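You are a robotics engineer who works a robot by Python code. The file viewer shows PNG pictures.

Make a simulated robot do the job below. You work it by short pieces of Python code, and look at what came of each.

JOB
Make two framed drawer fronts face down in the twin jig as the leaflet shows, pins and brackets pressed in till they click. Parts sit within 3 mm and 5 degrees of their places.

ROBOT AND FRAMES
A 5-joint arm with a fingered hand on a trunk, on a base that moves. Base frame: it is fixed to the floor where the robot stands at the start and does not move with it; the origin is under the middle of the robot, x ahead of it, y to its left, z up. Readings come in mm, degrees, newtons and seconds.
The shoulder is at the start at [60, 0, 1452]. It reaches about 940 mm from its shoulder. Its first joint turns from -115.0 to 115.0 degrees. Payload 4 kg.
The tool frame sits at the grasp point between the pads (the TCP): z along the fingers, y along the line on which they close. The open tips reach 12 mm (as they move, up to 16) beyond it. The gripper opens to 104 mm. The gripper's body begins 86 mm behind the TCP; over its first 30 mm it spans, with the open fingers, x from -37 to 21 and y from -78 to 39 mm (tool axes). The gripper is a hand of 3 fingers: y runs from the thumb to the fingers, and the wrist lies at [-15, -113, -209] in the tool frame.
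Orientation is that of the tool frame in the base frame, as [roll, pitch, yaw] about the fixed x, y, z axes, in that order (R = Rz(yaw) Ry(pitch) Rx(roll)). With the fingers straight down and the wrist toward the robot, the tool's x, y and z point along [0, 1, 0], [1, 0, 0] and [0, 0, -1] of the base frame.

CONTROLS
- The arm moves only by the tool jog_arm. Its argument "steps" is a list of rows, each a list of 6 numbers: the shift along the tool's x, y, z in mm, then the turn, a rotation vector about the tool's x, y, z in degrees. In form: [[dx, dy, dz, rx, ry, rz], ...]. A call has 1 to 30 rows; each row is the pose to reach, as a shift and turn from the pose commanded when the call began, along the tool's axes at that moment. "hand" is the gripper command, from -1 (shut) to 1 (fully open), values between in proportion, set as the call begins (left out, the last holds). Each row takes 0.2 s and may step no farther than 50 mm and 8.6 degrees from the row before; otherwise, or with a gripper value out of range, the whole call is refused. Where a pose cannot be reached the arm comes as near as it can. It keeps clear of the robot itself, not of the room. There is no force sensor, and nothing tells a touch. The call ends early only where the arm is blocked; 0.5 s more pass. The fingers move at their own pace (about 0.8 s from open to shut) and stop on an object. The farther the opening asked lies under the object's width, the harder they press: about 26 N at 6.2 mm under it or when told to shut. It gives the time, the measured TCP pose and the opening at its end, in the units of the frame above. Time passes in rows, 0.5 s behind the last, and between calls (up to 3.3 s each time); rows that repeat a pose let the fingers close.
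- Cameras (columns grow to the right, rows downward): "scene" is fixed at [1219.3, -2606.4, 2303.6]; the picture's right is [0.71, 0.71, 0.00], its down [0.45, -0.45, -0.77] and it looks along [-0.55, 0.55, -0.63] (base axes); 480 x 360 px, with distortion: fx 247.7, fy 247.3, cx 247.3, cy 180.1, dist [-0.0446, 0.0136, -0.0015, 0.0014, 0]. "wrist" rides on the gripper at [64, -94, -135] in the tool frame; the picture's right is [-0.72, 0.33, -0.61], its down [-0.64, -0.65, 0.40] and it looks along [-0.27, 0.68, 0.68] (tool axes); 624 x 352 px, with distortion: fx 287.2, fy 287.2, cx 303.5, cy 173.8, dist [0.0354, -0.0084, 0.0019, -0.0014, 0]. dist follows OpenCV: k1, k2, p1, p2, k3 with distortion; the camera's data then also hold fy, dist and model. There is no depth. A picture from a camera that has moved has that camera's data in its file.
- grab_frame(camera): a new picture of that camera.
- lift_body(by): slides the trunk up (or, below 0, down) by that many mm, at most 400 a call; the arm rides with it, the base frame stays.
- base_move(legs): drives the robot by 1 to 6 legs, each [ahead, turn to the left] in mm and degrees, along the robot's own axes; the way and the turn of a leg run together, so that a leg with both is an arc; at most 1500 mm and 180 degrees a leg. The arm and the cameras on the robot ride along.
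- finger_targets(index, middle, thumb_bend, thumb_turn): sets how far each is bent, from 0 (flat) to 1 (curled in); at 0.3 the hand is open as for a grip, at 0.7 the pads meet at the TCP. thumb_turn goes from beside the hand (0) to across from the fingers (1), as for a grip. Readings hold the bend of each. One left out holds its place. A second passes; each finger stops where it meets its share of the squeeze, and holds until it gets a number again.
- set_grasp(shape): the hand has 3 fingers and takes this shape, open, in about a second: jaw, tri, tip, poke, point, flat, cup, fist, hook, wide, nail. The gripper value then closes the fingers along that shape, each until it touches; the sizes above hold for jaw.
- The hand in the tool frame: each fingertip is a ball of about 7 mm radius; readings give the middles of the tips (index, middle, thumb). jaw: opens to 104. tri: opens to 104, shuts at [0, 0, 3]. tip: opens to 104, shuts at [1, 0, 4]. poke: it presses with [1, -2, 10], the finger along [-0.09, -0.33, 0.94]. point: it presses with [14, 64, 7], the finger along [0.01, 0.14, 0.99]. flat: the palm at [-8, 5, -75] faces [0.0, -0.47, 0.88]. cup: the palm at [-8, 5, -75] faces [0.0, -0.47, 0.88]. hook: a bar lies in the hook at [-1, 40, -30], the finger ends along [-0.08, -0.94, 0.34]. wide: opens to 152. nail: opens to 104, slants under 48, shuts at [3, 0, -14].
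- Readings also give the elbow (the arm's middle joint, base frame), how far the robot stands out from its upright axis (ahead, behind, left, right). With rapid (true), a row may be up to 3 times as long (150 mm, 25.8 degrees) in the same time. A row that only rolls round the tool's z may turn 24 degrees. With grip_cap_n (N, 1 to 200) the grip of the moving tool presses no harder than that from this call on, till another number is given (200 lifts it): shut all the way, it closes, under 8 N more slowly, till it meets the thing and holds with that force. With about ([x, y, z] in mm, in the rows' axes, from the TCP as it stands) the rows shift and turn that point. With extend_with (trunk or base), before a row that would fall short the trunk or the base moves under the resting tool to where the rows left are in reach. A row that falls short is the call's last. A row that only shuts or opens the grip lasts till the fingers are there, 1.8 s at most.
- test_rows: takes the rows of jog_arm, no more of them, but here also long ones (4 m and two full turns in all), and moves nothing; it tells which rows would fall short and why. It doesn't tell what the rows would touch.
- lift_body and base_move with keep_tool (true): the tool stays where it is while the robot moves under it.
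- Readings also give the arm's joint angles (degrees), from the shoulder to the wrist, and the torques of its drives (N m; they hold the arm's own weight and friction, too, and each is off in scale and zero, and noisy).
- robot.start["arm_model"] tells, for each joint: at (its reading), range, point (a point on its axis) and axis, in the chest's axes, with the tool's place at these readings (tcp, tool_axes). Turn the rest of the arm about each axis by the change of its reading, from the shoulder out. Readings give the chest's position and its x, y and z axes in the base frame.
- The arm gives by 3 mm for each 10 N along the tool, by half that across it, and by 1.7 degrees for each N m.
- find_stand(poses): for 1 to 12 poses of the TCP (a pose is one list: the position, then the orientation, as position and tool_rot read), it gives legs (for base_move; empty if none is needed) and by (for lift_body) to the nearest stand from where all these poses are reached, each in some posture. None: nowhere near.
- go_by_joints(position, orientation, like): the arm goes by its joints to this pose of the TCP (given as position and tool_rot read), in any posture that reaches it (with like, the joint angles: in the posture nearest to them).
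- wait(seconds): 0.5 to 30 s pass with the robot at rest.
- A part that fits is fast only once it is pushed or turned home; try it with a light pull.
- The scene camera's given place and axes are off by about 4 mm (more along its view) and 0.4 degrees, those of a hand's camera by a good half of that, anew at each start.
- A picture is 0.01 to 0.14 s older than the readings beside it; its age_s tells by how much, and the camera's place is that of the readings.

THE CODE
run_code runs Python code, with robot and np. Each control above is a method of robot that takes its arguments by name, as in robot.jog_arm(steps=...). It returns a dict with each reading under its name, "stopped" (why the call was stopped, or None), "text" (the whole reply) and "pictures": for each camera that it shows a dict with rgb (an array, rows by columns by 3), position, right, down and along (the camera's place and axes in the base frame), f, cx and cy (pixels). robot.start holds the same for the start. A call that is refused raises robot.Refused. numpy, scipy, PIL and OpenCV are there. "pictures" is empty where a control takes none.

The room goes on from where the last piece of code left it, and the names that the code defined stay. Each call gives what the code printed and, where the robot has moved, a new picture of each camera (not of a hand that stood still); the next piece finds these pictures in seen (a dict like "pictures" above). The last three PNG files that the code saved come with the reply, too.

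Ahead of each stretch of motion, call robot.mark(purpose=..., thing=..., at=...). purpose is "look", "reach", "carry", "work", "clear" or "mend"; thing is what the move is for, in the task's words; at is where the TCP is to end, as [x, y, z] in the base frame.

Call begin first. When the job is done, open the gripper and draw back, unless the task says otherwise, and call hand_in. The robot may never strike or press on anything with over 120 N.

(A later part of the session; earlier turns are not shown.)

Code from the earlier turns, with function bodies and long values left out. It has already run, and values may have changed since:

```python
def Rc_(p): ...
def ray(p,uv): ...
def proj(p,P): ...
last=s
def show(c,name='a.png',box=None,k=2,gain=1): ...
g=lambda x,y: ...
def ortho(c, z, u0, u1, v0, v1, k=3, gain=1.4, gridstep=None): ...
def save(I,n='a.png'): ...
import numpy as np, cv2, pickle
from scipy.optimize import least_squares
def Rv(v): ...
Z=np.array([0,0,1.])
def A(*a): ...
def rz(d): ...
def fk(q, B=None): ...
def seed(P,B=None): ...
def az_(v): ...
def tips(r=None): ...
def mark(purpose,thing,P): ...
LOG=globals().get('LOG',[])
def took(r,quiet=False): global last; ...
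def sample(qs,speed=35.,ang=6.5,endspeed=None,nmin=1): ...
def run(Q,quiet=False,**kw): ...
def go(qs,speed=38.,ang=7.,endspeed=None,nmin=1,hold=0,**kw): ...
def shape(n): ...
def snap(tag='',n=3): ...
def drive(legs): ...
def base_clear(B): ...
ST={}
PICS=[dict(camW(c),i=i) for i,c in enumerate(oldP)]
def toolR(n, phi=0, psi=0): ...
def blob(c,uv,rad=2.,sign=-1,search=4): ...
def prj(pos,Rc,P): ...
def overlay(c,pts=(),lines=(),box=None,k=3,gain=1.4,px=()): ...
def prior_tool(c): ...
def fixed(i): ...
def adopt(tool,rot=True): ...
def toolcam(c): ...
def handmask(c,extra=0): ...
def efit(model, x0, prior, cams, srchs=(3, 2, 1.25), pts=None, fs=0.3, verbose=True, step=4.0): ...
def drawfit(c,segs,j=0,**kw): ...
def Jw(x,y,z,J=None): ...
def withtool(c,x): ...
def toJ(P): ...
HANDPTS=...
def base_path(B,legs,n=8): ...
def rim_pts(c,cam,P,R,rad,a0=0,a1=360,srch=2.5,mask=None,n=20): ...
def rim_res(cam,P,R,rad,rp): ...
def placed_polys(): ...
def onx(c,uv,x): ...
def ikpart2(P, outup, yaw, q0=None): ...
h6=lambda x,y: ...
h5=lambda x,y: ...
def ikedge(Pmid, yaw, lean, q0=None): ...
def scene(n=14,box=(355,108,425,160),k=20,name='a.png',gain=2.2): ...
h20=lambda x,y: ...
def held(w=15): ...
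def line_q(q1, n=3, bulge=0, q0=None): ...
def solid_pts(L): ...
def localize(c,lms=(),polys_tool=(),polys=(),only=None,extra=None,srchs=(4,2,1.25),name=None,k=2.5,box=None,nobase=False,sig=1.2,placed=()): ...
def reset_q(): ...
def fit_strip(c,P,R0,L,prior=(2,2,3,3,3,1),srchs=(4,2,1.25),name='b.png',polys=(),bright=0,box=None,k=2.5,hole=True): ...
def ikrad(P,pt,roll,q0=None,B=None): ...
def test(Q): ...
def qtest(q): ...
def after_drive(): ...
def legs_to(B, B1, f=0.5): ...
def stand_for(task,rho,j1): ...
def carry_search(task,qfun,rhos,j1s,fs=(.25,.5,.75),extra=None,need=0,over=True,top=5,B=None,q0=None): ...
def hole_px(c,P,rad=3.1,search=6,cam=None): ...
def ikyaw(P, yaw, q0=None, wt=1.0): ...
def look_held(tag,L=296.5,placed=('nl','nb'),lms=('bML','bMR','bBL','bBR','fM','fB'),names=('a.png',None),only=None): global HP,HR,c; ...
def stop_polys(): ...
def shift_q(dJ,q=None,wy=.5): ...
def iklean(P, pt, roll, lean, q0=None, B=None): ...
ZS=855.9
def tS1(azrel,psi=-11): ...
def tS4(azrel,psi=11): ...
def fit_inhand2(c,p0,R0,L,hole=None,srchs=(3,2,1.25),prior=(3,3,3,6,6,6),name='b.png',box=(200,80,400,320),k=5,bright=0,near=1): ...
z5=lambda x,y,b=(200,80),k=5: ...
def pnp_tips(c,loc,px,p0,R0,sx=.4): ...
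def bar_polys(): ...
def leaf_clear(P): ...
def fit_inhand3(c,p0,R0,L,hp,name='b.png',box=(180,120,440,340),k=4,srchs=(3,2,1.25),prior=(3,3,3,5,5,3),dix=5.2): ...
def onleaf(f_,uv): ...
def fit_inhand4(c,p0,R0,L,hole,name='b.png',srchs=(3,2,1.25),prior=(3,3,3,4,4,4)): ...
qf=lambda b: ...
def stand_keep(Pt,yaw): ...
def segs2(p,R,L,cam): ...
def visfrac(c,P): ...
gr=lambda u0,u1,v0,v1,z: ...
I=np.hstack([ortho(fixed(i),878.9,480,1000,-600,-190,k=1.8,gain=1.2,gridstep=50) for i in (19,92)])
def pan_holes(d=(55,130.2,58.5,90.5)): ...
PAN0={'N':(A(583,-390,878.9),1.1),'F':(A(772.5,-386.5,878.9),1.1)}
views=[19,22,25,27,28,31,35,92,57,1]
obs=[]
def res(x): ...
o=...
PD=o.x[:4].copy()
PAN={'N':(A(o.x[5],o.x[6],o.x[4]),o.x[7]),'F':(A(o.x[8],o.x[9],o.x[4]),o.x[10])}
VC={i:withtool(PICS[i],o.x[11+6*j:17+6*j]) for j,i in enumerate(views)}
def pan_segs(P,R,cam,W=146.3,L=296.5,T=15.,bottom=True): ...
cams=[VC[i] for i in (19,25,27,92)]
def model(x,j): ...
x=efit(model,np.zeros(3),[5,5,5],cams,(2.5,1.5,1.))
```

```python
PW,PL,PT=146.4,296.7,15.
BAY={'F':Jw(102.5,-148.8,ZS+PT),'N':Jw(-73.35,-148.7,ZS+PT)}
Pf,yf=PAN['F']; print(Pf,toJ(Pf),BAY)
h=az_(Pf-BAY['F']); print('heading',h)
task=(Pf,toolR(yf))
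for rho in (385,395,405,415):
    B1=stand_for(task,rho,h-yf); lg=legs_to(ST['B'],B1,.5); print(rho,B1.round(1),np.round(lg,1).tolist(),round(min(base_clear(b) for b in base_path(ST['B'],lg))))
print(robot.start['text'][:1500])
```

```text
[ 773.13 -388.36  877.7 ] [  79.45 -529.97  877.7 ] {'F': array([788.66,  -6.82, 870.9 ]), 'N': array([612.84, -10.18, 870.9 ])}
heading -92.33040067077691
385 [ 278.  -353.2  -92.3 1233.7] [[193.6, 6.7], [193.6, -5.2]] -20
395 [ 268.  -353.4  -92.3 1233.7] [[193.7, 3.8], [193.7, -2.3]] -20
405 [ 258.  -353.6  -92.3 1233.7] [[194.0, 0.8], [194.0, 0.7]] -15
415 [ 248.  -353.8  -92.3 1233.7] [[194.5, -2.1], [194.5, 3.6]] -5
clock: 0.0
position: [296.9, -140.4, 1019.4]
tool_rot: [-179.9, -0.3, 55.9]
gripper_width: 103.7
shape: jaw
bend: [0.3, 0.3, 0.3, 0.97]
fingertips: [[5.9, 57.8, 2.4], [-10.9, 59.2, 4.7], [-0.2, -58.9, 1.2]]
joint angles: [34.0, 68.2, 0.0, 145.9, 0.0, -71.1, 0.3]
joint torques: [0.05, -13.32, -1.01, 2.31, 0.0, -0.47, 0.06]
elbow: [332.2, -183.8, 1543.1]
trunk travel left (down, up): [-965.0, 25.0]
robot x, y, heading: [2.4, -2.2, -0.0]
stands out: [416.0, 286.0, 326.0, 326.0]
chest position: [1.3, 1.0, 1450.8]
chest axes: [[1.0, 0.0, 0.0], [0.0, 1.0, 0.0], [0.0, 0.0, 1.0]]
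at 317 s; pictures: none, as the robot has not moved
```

```python
B1=stand_for(task,440,h-yf); legs=legs_to(ST['B'],B1,.5); print(B1.round(1),np.round(legs,1).tolist(),round(min(base_clear(b) for b in base_path(ST['B'],legs))))
PWD=A(0,0,-13)
q1=ikrad(Pf+Z*36,PWD,0,q0=seed(Pf,B1),B=B1); print(q1)
WIDEPTS=np.array([[x,y,z] for x in(-28,24) for y,z in((-92,-6),(94,-6),(94,-40),(-92,-60))]+HANDPTS[8:].tolist(),float)
print([(round(leaf_clear(WIDEPTS@fk(q1,b)[1].T+fk(q1,b)[0])),fk(q1,b)[0].round().tolist()) for b in base_path(ST['B'],legs,3)])
q_0=ST['q'].copy()
Q=[shift_q([-4,0,.3]),shift_q([-9,0,2]),shift_q([-14,0,12])]
ST['q']=Q[-1]; Q+=list(sample([q1],speed=25,ang=5)); ST['q']=q_0
print([fk(q)[0].round().tolist() for q in Q]); test(Q)
```

```text
[ 223.  -354.2  -92.3 1233.7] [[196.3, -9.4], [196.3, 10.9]] 20
[-93.45  48.85 110.62 -16.46  -0.  ]
[(33, [828.0, -14.0, 901.0]), (40, [818.0, -110.0, 901.0]), (52, [803.0, -204.0, 901.0]), (75, [783.0, -298.0, 901.0]), (99, [778.0, -328.0, 901.0]), (122, [775.0, -358.0, 901.0]), (148, [773.0, -388.0, 901.0])]
[[843.0, -13.0, 869.0], [838.0, -13.0, 871.0], [833.0, -13.0, 881.0], [832.0, -13.0, 883.0], [831.0, -13.0, 888.0], [829.0, -13.0, 892.0], [827.0, -13.0, 896.0], [825.0, -13.0, 899.0]]
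every row is in reach
fingertips at the last pose, as now bent (base frame): [[710.0, 470.0, 894.0], [719.0, 456.0, 894.0], [668.0, 435.0, 895.0]]
at 317 s; pictures: scene, wrist
```

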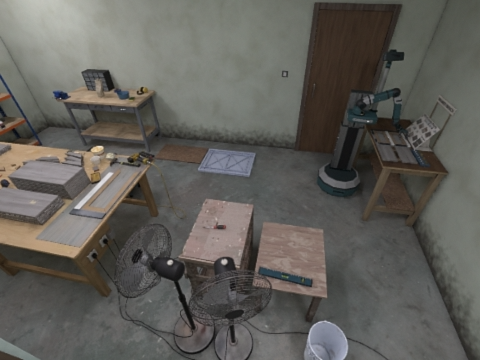

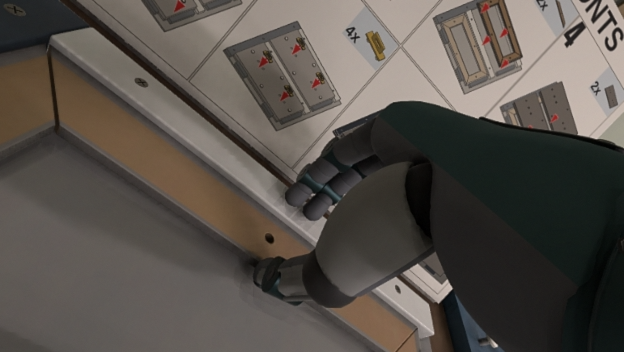

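```python
mark('clear','far back frame strip',fk(q1)[0])
run(Q); c=snap('far frame done'); show(c,'b.png',k=2,gain=1.4)
mark('reach','far panel',Pf-Z*17)
drive(legs); after_drive(); shape('wide'); print(last['text'])
c=snap('over panel F'); show(c,'a.png',k=2.5,gain=1.3)
```

```text
t 318.6 tcp [823.9 -13.4 899.2] read-cmd [-1.4 -0.7  0.4] [ 0.   0.  -0.1] dq [-0.3  0.3  0.2 -0.4  0. ] w 36.3 cz 1233.7 tq [  0.23 -17.98  -6.58  -0.37   0.06]
base [ 222.9 -354.   -92.2 1232.8] off [-0.   0.2  0.1 -0.9]
t 321.7 tcp [ 769.8 -386.3  898.6] read-cmd [-1.  -0.8  0.7] [0.  0.1 0. ] dq [-0.3  0.2  0.3 -0.4  0. ] w 36.3 cz 1232.8 tq [ -0.36 -17.93  -6.25  -0.47   0.13]
t 322.6 tcp [ 769.8 -385.8  898.6] read-cmd [-3.4  1.5  0.8] [ 0.2  0.5 -0. ] dq [-0.3  0.2  0.3 -0.4  0. ] w 146.5 cz 1233.1 tq [  0.08 -18.03  -6.24  -0.52   0.06]
clock: 322.6
position: [854.1, 109.1, 898.6]
tool_rot: [180.0, 0.0, 125.4]
gripper_width: 146.5
shape: wide
bend: [0.16, 0.19, 0.0, 1.0]
fingertips: [[5.7, 80.4, -13.5], [-10.5, 78.1, -10.2], [-1.9, -80.3, -12.6]]
joint angles: [-93.7, 49.0, 0.0, 110.9, 0.0, -16.9, 0.0]
joint torques: [0.08, -18.03, -0.9, -6.24, 0.01, -0.52, 0.06]
elbow: [643.3, -57.8, 1426.7]
trunk travel left (down, up): [-746.0, 244.0]
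robot x, y, heading: [382.4, -171.9, -58.3]
stands out: [286.0, 286.0, 643.0, 326.0]
chest position: [381.2, -169.5, 1233.1]
chest axes: [[0.5246, -0.8514, 0.0001], [0.8514, 0.5246, -0.0003], [0.0002, 0.0002, 1.0]]
at 323 s; pictures: scene, wrist, b.png, a.png
```

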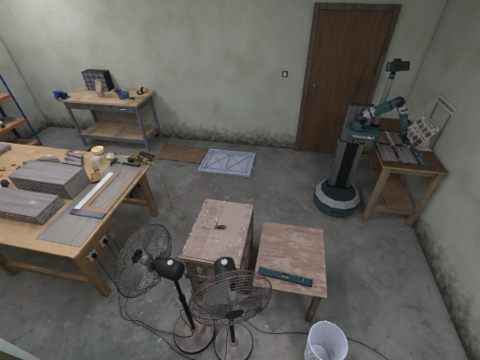

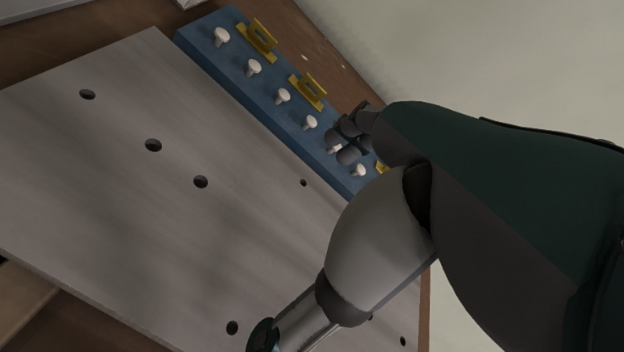

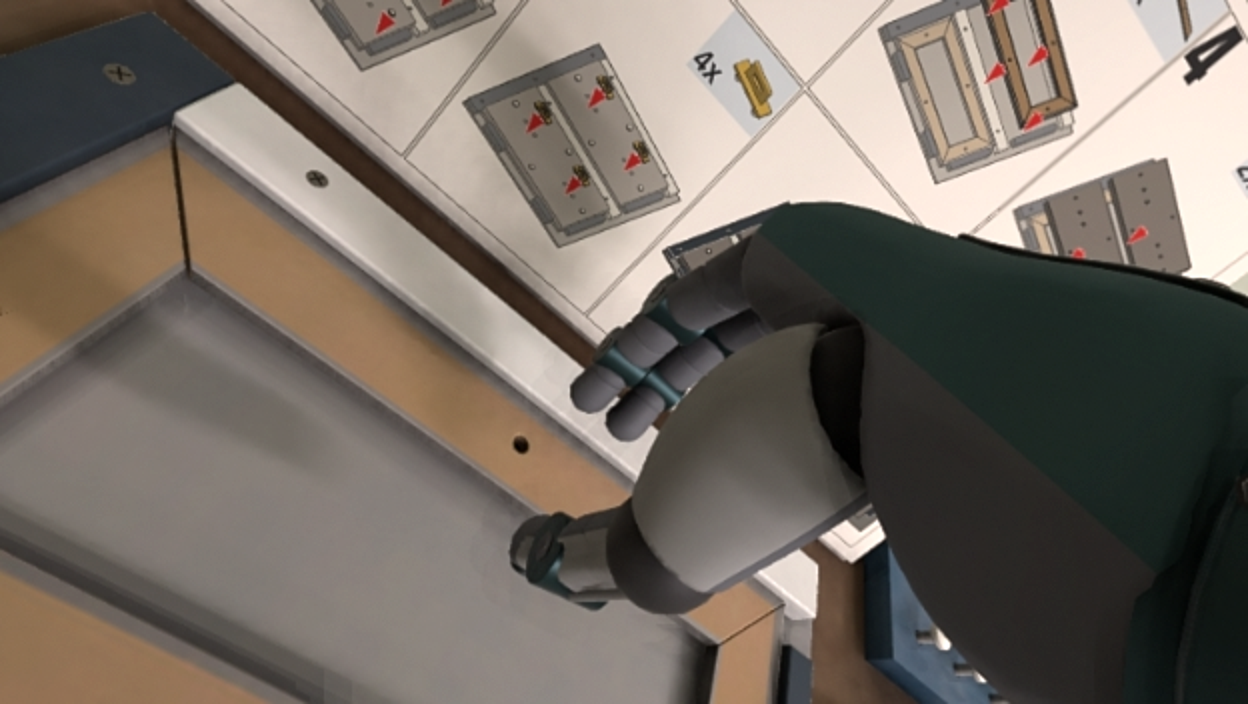

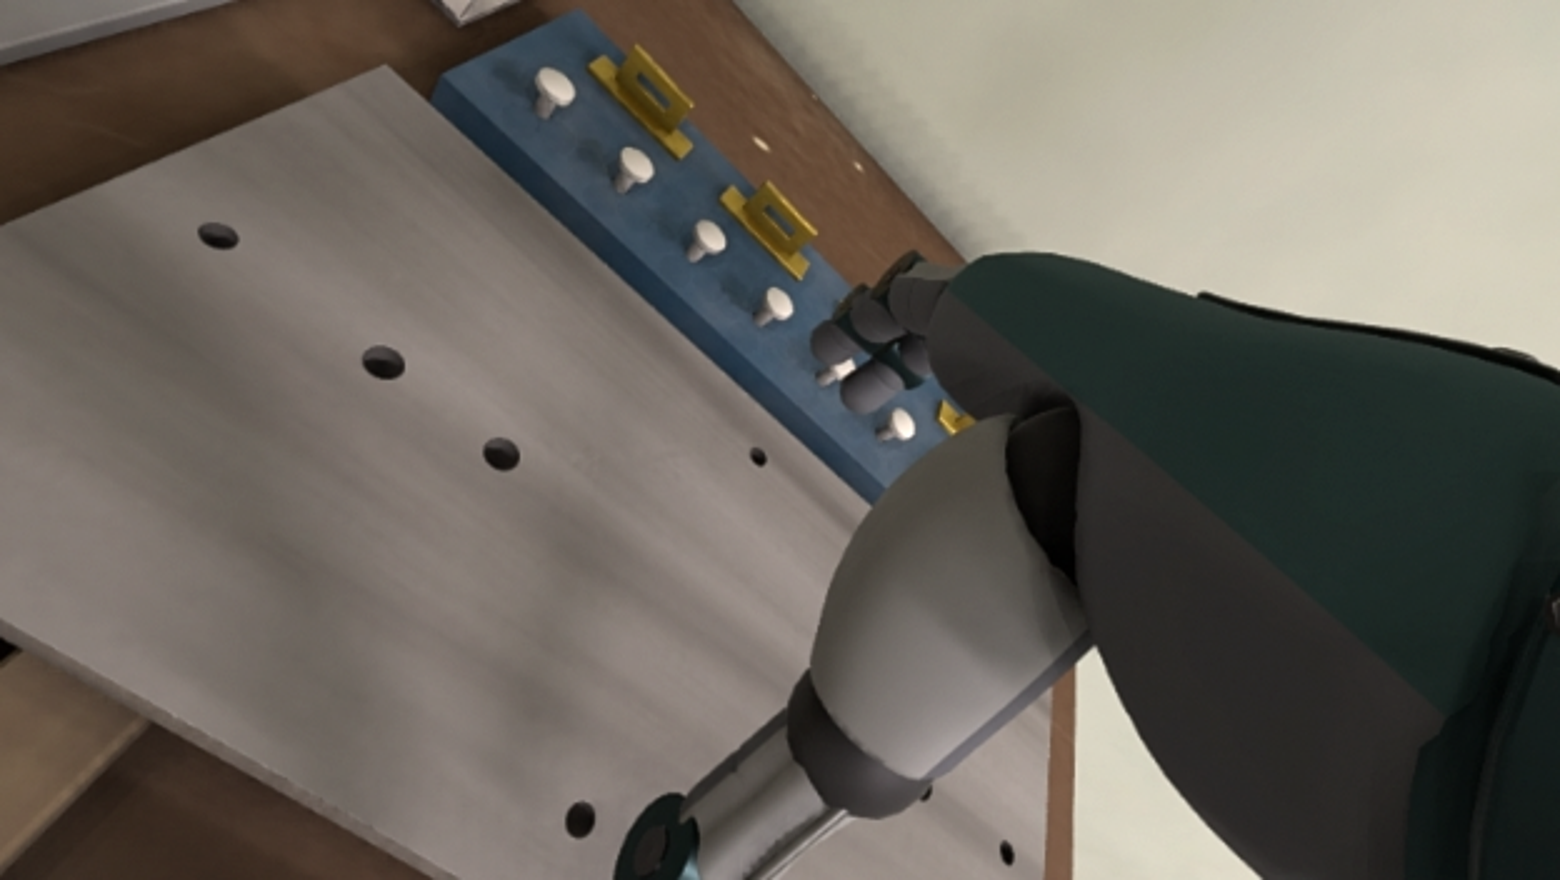

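```python
r=robot.grab_frame(camera='wrist'); print([k for k in r]); print(r['text'][:700])
def pan_obs(c,cam,P,R,mask=None,search=4):
    out=[]
    for k,h in pan_holes(PD).items():
        Ph=P+R@h; Qc=Rc_(cam)@(Ph-cam['position'])
        if Qc[2]<20 or np.hypot(*Qc[:2])>1.45*Qc[2]: continue
        a=proj(cam,Ph)[0]
        if not(12<a[0]<611 and 12<a[1]<340) or (mask is not None and mask[int(a[1]),int(a[0])]): continue
        out.append((k,h,a))
    return out
f_=fixed(c); save(overlay(f_,pts=[Pf+rz(yf)@h for h in pan_holes(PD).values()],lines=[[s_[0],s_[1]] for s_ in pan_segs(Pf,rz(yf),f_['position'],PW,PL,PT)],k=2.5,gain=1.3,px=proj(toolcam(c),tips())),'a.png')
```

```text
['stopped', 'text', 'taken', 'pictures']
taken
at 323 s; pictures: a.png
```

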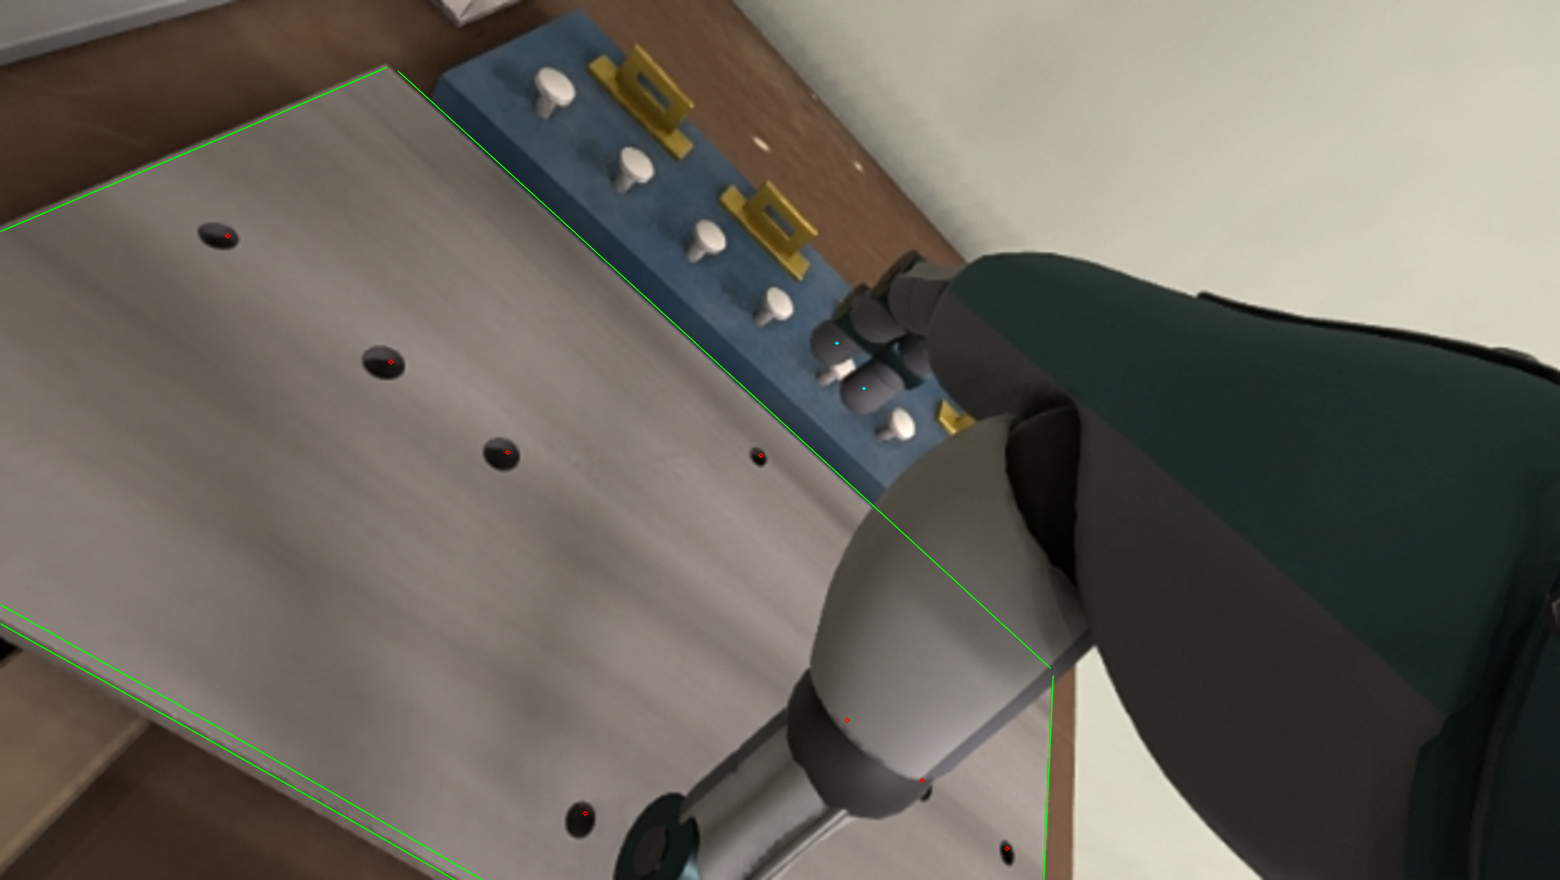

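```python
tc=toolcam(c)
def onx_(uv,x):
    o_,d=ray(tc,uv); return o_+d*(x-o_[0])/d[0]
for name,tip,uv in (('shut',(0,-8,3),g(708,612)),('w50',(0,-33.4,3.4),g(672,708)),('w100',(0,-58,2),g(640,772)),('wide',(-1.9,-80.3,-12.6),g(652,848))):
    for x in (7,9):
        D=onx_(uv,x+tip[0]); d=A(*tip)-D; print('thumb',name,D.round(1),'len',np.hypot(d[1],d[2]).round(1),'inward angle',np.degrees(np.arctan2(d[1],d[2])).round())
for name,tip,uv in (('shut',(6,7,4),g(730,487)),('w50',(6.5,32.1,3.8),g(768,418)),('w100',(6,57,3),g(790,385)),('wide',(5.7,80.4,-13.5),g(852,298))):
    for x in (6,8):
        D=onx_(uv,x+tip[0]); d=A(*tip)-D; print('index',name,D.round(1),'len',np.hypot(d[1],d[2]).round(1),'inward angle',np.degrees(np.arctan2(-d[1],d[2])).round())
tb=[(l['shape'],l['bend'],l['fingertips']) for l,_ in LOG if l.get('shape') in('jaw','wide')]
seen_=set()
for s_,b,t in sorted(tb,key=lambda x:x[1][0]):
    if (b[0],b[2]) not in seen_: seen_.add((b[0],b[2])); print(s_,b,t)
show(c,'a.png',box=(300,80,420,190),k=10,gain=2)
```

```text
thumb shut [  7.  -18.3 -12.5] len 18.6 inward angle 34.0
thumb shut [  9.  -20.9 -16.8] len 23.7 inward angle 33.0
thumb w50 [  7.  -40.1 -15.5] len 20.0 inward angle 20.0
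thumb w50 [  9.  -42.  -19.7] len 24.7 inward angle 20.0
thumb w100 [  7.  -51.7 -14.2] len 17.4 inward angle -21.0
thumb w100 [  9.  -53.2 -18.5] len 21.1 inward angle -13.0
thumb wide [  5.1 -63.3 -25.1] len 21.1 inward angle -54.0
thumb wide [  7.1 -64.3 -28.9] len 22.8 inward angle -45.0
index shut [12.  17.7 -4.7] len 13.8 inward angle 51.0
index shut [14.  13.4 -9.8] len 15.2 inward angle 25.0
index w50 [12.5 41.6 -8.2] len 15.2 inward angle 38.0
index w50 [ 14.5  36.2 -13.2] len 17.5 inward angle 14.0
index w100 [ 12.   54.7 -10.6] len 13.8 inward angle -10.0
index w100 [ 14.   48.9 -15.5] len 20.2 inward angle -24.0
index wide [ 11.7  87.8 -23.5] len 12.4 inward angle 36.0
index wide [ 13.7  80.7 -27.8] len 14.3 inward angle 1.0
wide [0.16, 0.19, 0.0, 1.0] [[5.7, 80.4, -13.5], [-10.5, 78.1, -10.2], [-1.9, -80.3, -12.6]]
jaw [0.3, 0.3, 0.3, 0.97] [[5.9, 57.8, 2.4], [-10.9, 59.2, 4.7], [-0.2, -58.9, 1.2]]
jaw [0.31, 0.35, 0.33, 0.98] [[5.4, 58.1, 2.7], [-11.3, 52.4, 4.4], [-0.4, -58.6, 1.6]]
jaw [0.31, 0.3, 0.34, 0.98] [[5.4, 58.1, 2.7], [-11.0, 58.9, 3.9], [-0.6, -60.2, 1.6]]
jaw [0.32, 0.35, 0.35, 0.98] [[5.6, 55.5, 4.2], [-11.0, 51.7, 4.4], [-0.3, -57.5, 2.3]]
jaw [0.32, 0.3, 0.34, 0.97] [[6.1, 55.0, 3.7], [-10.9, 59.2, 4.4], [0.5, -59.6, 2.2]]
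jaw [0.46, 0.47, 0.47, 1.0] [[5.9, 38.3, 3.9], [-12.3, 36.3, 4.6], [0.0, -38.1, 2.6]]
jaw [0.47, 0.47, 0.47, 1.0] [[5.1, 36.9, 3.6], [-12.3, 36.3, 4.6], [0.0, -38.1, 2.6]]
jaw [0.48, 0.49, 0.5, 1.0] [[6.1, 35.1, 4.1], [-11.2, 34.2, 4.4], [-1.3, -35.8, 3.0]]
jaw [0.49, 0.47, 0.48, 1.0] [[6.0, 33.7, 3.6], [-12.3, 36.3, 4.6], [0.0, -38.1, 2.6]]
jaw [0.5, 0.51, 0.53, 1.0] [[6.0, 32.3, 4.6], [-11.4, 32.3, 3.5], [-0.1, -33.2, 3.0]]
jaw [0.5, 0.51, 0.51, 1.0] [[6.4, 31.9, 4.3], [-11.1, 32.2, 3.9], [0.2, -33.3, 2.4]]
jaw [0.5, 0.51, 0.5, 1.0] [[6.4, 31.9, 4.3], [-11.1, 32.2, 3.9], [0.2, -33.3, 2.4]]
jaw [0.51, 0.51, 0.51, 1.0] [[6.2, 31.9, 4.5], [-11.1, 31.4, 4.1], [0.8, -32.3, 3.0]]
jaw [0.51, 0.51, 0.53, 1.0] [[6.0, 32.3, 4.6], [-11.4, 32.3, 3.5], [-0.1, -33.2, 3.0]]
jaw [0.51, 0.51, 0.52, 1.0] [[4.7, 31.7, 4.5], [-10.8, 31.4, 3.0], [0.2, -32.1, 3.2]]
jaw [0.54, 0.54, 0.53, 1.0] [[5.6, 28.2, 4.3], [-10.7, 28.8, 4.1], [-0.2, -29.4, 3.4]]
jaw [0.55, 0.55, 0.55, 1.0] [[5.2, 26.0, 3.1], [-11.2, 26.3, 3.6], [0.1, -28.6, 2.6]]
jaw [0.55, 0.55, 0.54, 1.0] [[5.2, 26.0, 3.1], [-11.2, 26.3, 3.6], [-0.4, -28.8, 3.5]]
jaw [0.55, 0.55, 0.53, 1.0] [[5.2, 26.0, 3.1], [-11.2, 26.3, 3.6], [0.8, -31.1, 3.5]]
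jaw [0.55, 0.55, 0.58, 1.0] [[5.2, 26.0, 3.1], [-11.2, 26.3, 3.6], [-3.2, -21.6, 1.8]]
jaw [0.55, 0.55, 0.56, 1.0] [[5.7, 26.7, 3.8], [-11.2, 25.8, 3.6], [-0.3, -27.1, 3.3]]
jaw [0.57, 0.56, 0.53, 1.0] [[5.7, 24.3, 4.2], [-11.2, 25.4, 4.6], [0.0, -30.8, 3.1]]
jaw [0.59, 0.58, 0.57, 1.0] [[5.5, 21.9, 4.0], [-10.9, 23.1, 2.5], [-1.0, -24.7, 2.9]]
jaw [0.6, 0.6, 0.55, 1.0] [[5.4, 19.6, 4.1], [-10.6, 20.2, 4.2], [0.2, -27.2, 3.3]]
jaw [0.61, 0.61, 0.55, 1.0] [[5.4, 17.9, 4.5], [-10.9, 18.5, 3.9], [0.1, -28.6, 2.6]]
jaw [0.62, 0.62, 0.55, 1.0] [[5.4, 16.3, 3.7], [-10.5, 17.0, 4.0], [-0.9, -29.6, 3.0]]
jaw [0.62, 0.62, 0.54, 1.0] [[5.4, 16.3, 3.7], [-10.5, 17.0, 4.0], [-0.9, -29.6, 3.0]]
jaw [0.63, 0.63, 0.55, 1.0] [[5.4, 16.3, 3.7], [-10.5, 17.0, 4.0], [0.2, -30.0, 1.9]]
jaw [0.64, 0.65, 0.58, 1.0] [[6.6, 14.1, 4.4], [-11.2, 14.3, 4.1], [-1.1, -25.5, 3.2]]
jaw [0.64, 0.64, 0.55, 1.0] [[6.5, 13.6, 3.8], [-10.9, 16.1, 3.5], [-0.4, -31.6, 2.9]]
jaw [0.69, 0.7, 0.68, 1.0] [[6.3, 5.9, 5.2], [-10.9, 5.8, 4.4], [-0.4, -10.9, 3.0]]
jaw [0.7, 0.71, 0.7, 1.0] [[5.7, 3.4, 4.2], [-11.6, 2.4, 2.7], [-0.7, -4.2, 3.4]]
at 323 s; pictures: a.png
```

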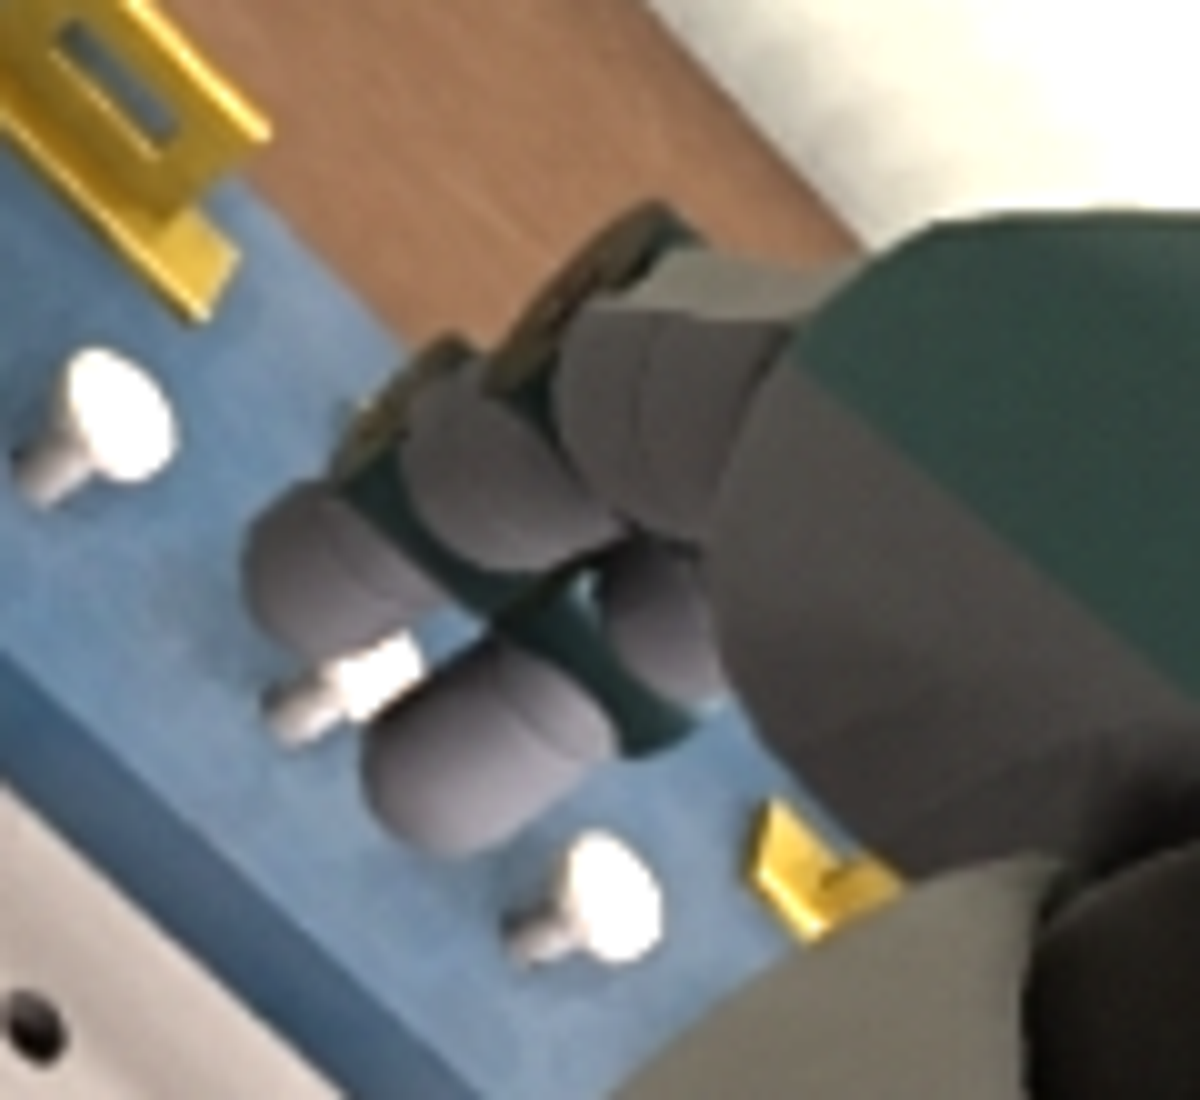

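```python
def ft(**kw): 
    r=took(robot.finger_targets(**kw)); print('bend',last['bend'],'tips',tips().tolist()); return r
ft(index=.03,middle=.03,thumb_bend=.25)
c=snap('fingers flat'); tc=toolcam(c)
save(overlay(tc,k=2.5,gain=1.6,px=proj(tc,tips())),'a.png'); show(c,'b.png',box=(300,80,420,190),k=8,gain=2)
t=tips(); print(np.linalg.norm((t[0]+t[1])[1:]/2-t[2][1:]))
```

```text
t 323.9 tcp [ 769.8 -385.8  898.6] read-cmd [-3.4  1.5  0.8] [ 0.2  0.5 -0. ] dq [-0.3  0.2  0.3 -0.4  0. ] w 139.4 cz 1233.1 tq [  0.   -18.07  -6.29  -0.44   0.08]
bend [0.07, 0.19, 0.18, 1.0] tips [[11.5, 88.7, -16.8], [-11.2, 77.7, -5.5], [-8.5, -63.3, -0.7]]
146.87223188880873
at 324 s; pictures: scene, wrist, a.png, b.png
```

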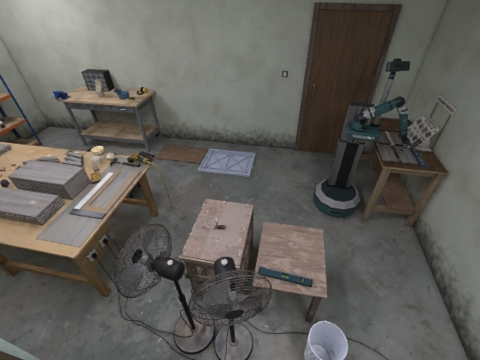

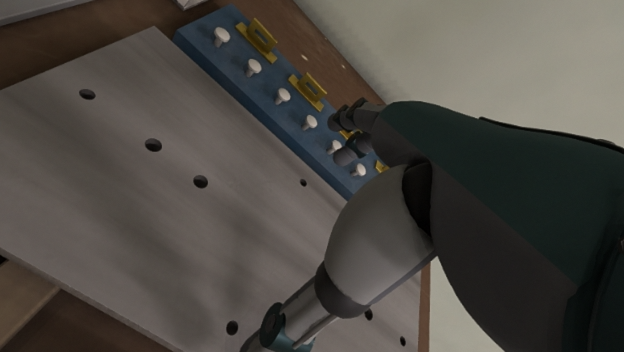

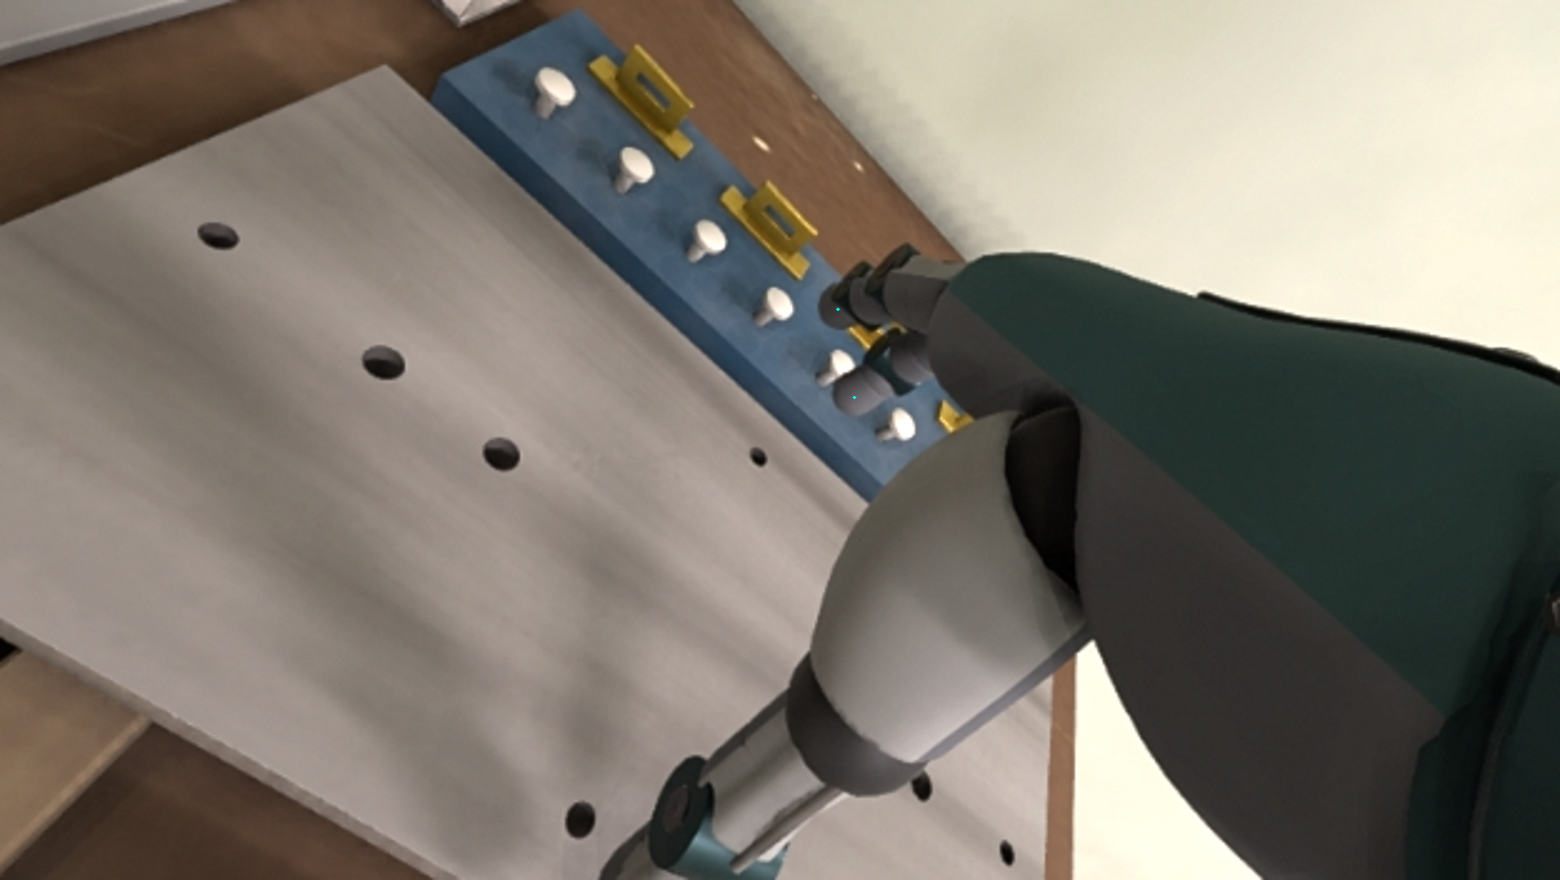

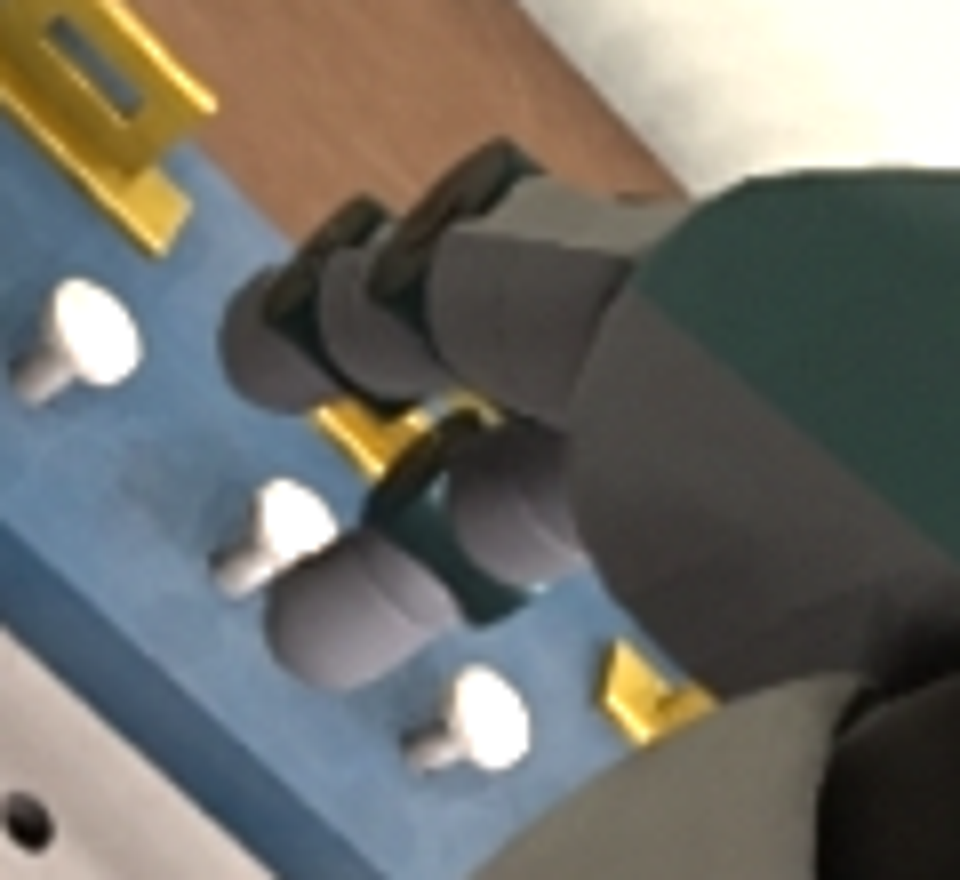

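```python
print(last['text']); took(robot.wait(seconds=.5)); print(last['bend'],tips().tolist())
```

```text
clock: 323.9
position: [854.1, 109.1, 898.6]
tool_rot: [180.0, 0.0, 125.4]
gripper_width: 139.4
shape: fingers
bend: [0.07, 0.19, 0.18, 1.0]
fingertips: [[11.5, 88.7, -16.8], [-11.2, 77.7, -5.5], [-8.5, -63.3, -0.7]]
joint angles: [-93.7, 49.0, 0.0, 110.9, 0.0, -16.9, 0.0]
joint torques: [0.0, -18.07, -1.04, -6.29, -0.01, -0.44, 0.08]
elbow: [643.3, -57.8, 1426.7]
trunk travel left (down, up): [-746.0, 244.0]
robot x, y, heading: [382.4, -171.9, -58.3]
stands out: [286.0, 286.0, 648.0, 326.0]
chest position: [381.2, -169.5, 1233.1]
chest axes: [[0.5246, -0.8513, 0.0], [0.8513, 0.5246, -0.0003], [0.0002, 0.0002, 1.0]]
t 324.4 tcp [ 769.8 -385.8  898.6] read-cmd [-3.4  1.5  0.8] [ 0.2  0.5 -0. ] dq [-0.3  0.2  0.3 -0.4  0. ] w 141.1 cz 1233.1 tq [  0.07 -18.    -6.29  -0.47   0.09]
[0.05, 0.18, 0.22, 1.0] [[11.4, 92.5, -19.6], [-11.1, 80.8, -6.2], [-12.8, -61.4, -1.0]]
at 324 s; pictures: scene, wrist
```

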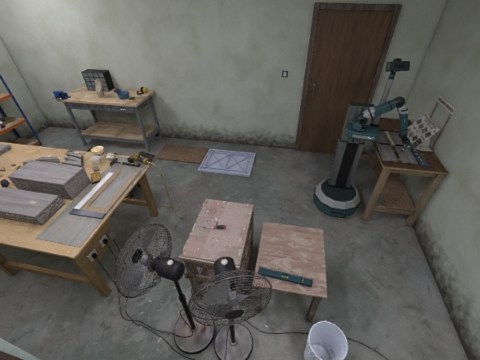

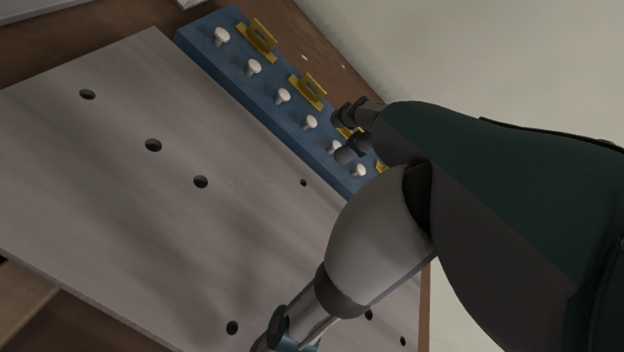

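```python
for i in range(2):
    took(robot.wait(seconds=1.),True); print(last['clock'],last['bend'],tips().tolist(),last['gripper_width'])
c=snap('fingers flat 2'); tc=toolcam(c)
save(overlay(tc,k=2.5,gain=1.6,px=proj(tc,tips())),'a.png')
```

```text
325.4 [0.02, 0.15, 0.24, 1.0] [[10.5, 92.5, -20.6], [-11.1, 85.6, -7.4], [-14.8, -61.5, -0.9]] 142.7
326.4 [0.02, 0.12, 0.28, 1.0] [[10.9, 92.4, -20.1], [-11.9, 88.9, -8.5], [-17.2, -61.3, -1.5]] 142.4
at 326 s; pictures: scene, wrist, a.png
```

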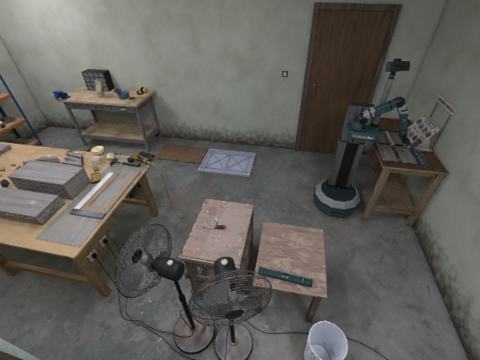

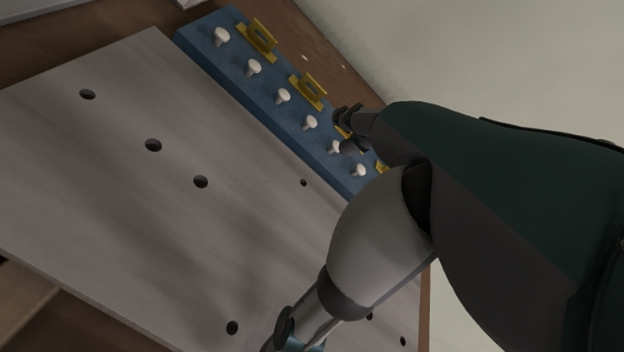

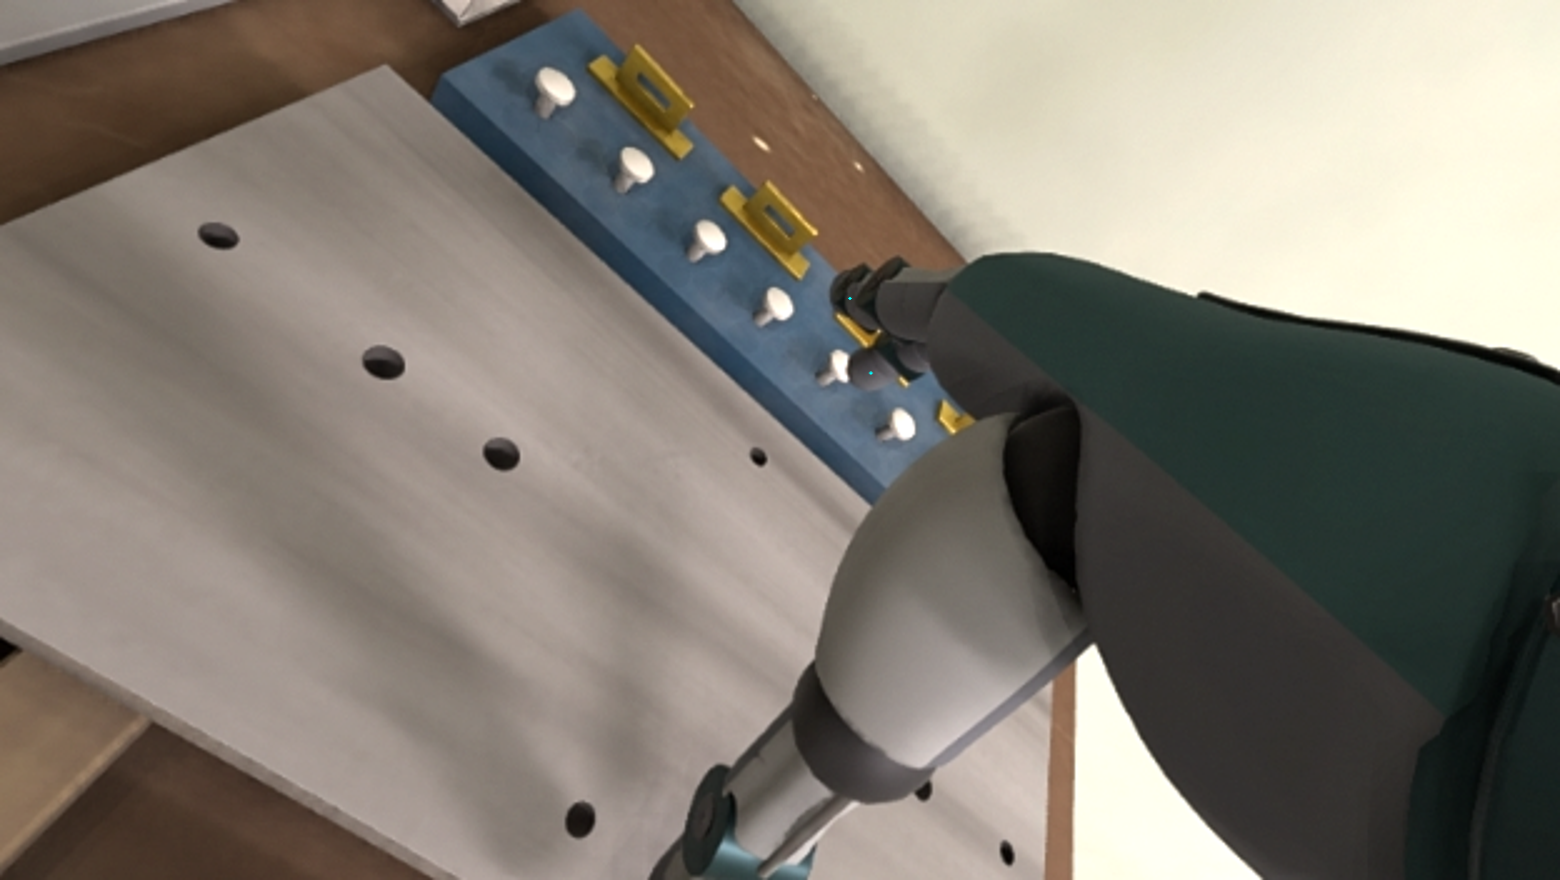

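```python
def hole_c(c,cam,P,R,rad,search=5):
    # pixel of a hole's rim centre
    a=proj(cam,P)[0]; d=np.linalg.norm(P-cam['position']); b=blob(c,a,rad=max(1.2,287*rad*.8/d),search=search)
    if b is None: return None
    o_,dd=ray(cam,b); n=R[:,2]; Pz=o_+dd*((P-o_)@n)/(dd@n)
    if 287*rad/d<3.2: return b
    for sr in (2.,1.25):
        rp=rim_pts(c,cam,Pz,R,rad,srch=sr,n=24)
        if len(rp)<12: return b
        o=least_squares(lambda x:rim_res(cam,Pz+R@A(x[0],x[1],0),R,rad+x[2],rp),[0,0,0],loss='soft_l1',f_scale=.3); Pz=Pz+R@A(o.x[0],o.x[1],0)
    hole_c.r=rad+o.x[2]; return proj(cam,Pz)[0]
HRAD=lambda k:3.1 if len(k)==1 else 4.
def loc_holes(c,pans,keys=None,name=None,search=6,verbose=True,extra=(),mask=None):
    f_=withtool({**c,'tool':prior_tool(c)},np.zeros(6)); O=[]; m=handmask(c) if mask is None else mask
    for n,(P,R) in pans.items():
        for k,h,a in pan_obs(c,f_,P,R,m):
            if keys and n+k not in keys: continue
            hole_c.r=0; uv=hole_c(c,f_,P+R@h,R,HRAD(k),search)
            if uv is not None: O.append((n+k,P+R@h,uv,round(hole_c.r,2)))
    O+=[(k,P,np.array(uv,float),0) for k,P,uv in extra]
    c0={**c,'tool':prior_tool(c)}
    def res(x):
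        cam=withtool(c0,x); return np.r_[((prj(cam['position'],Rc_(cam),np.array([o[1] for o in O]))-np.array([o[2] for o in O]))/.2).ravel(),x/A(2,2,2,.3,.3,.3)]
    o=least_squares(res,np.zeros(6),loss='soft_l1',f_scale=2); x=o.x
    if verbose: print([(k,(r_*.2).round(1).tolist(),rr) for (k,_,_,rr),r_ in zip(O,o.fun[:-6].reshape(-1,2))]); print('x',x,'sd',np.sqrt(np.diag(np.linalg.inv(o.jac.T@o.jac))))
    p,R=c0['tool']; c['tool']=(p+x[:3],Rv(x[3:])@R); return c['tool']
PANS={k:(P,rz(y)) for k,(P,y) in PAN.items()}
T=loc_holes(c,{'F':PANS['F']},keys=['Fl','Fl1','Fl2','Fb','Ff','Fr'],mask=np.zeros((352,624),bool)); adopt(T)
shape('wide'); print(tips().tolist())
PWD=A(-1,0,-13)
q=ikrad(Pf+Z*14,PWD,0); print(az_(fk(q)[1][:,1]))
go([q],speed=8,endspeed=4,hand=1,grip_cap_n=200); print(last['bend'],tips().tolist())
c=snap('wide low'); tc=toolcam(c); save(overlay(tc,k=2.5,gain=1.6,px=proj(tc,tips())),'a.png')
```

```text
[('Fb', [0.1, 0.0], np.float64(3.05)), ('Ff', [-0.1, -0.1], np.float64(3.22)), ('Fl', [-0.1, -0.1], np.float64(3.25)), ('Fl1', [0.1, 0.1], np.float64(4.24)), ('Fl2', [0.1, 0.0], np.float64(4.24))]
x [ 1.56 -0.7  -0.65  0.11 -0.18  0.04] sd [0.11 0.12 0.24 0.17 0.18 0.09]
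dp [-1.5  0.3 -1.5] dR [ 0.12 -0.26  0.28]
t 327.3 tcp [ 769.8 -385.8  898.6] read-cmd [-1.9  1.1  0.3] [-0.1  0.3  0. ] dq [-0.3  0.2  0.3 -0.4  0. ] w 151.3 cz 1233.1 tq [ -0.04 -17.73  -6.21  -0.46   0.07]
[[7.5, 82.5, -13.7], [-11.8, 82.7, -12.9], [0.3, -83.0, -15.5]]
1.6097025908725748
t 328.6 tcp [ 771.1 -385.9  879. ] read-cmd [-2.   1.5  0.3] [-0.   0.  -0.1] dq [-0.2  0.2  0.5 -0.9  0.2] w 151.7 cz 1233.1 tq [ -0.02 -17.64  -6.54  -0.46   0.08]
[0.15, 0.16, 0.0, 1.0] [[7.5, 82.5, -13.7], [-11.8, 82.7, -12.9], [-0.8, -83.4, -14.8]]
at 329 s; pictures: scene, wrist, a.png
```

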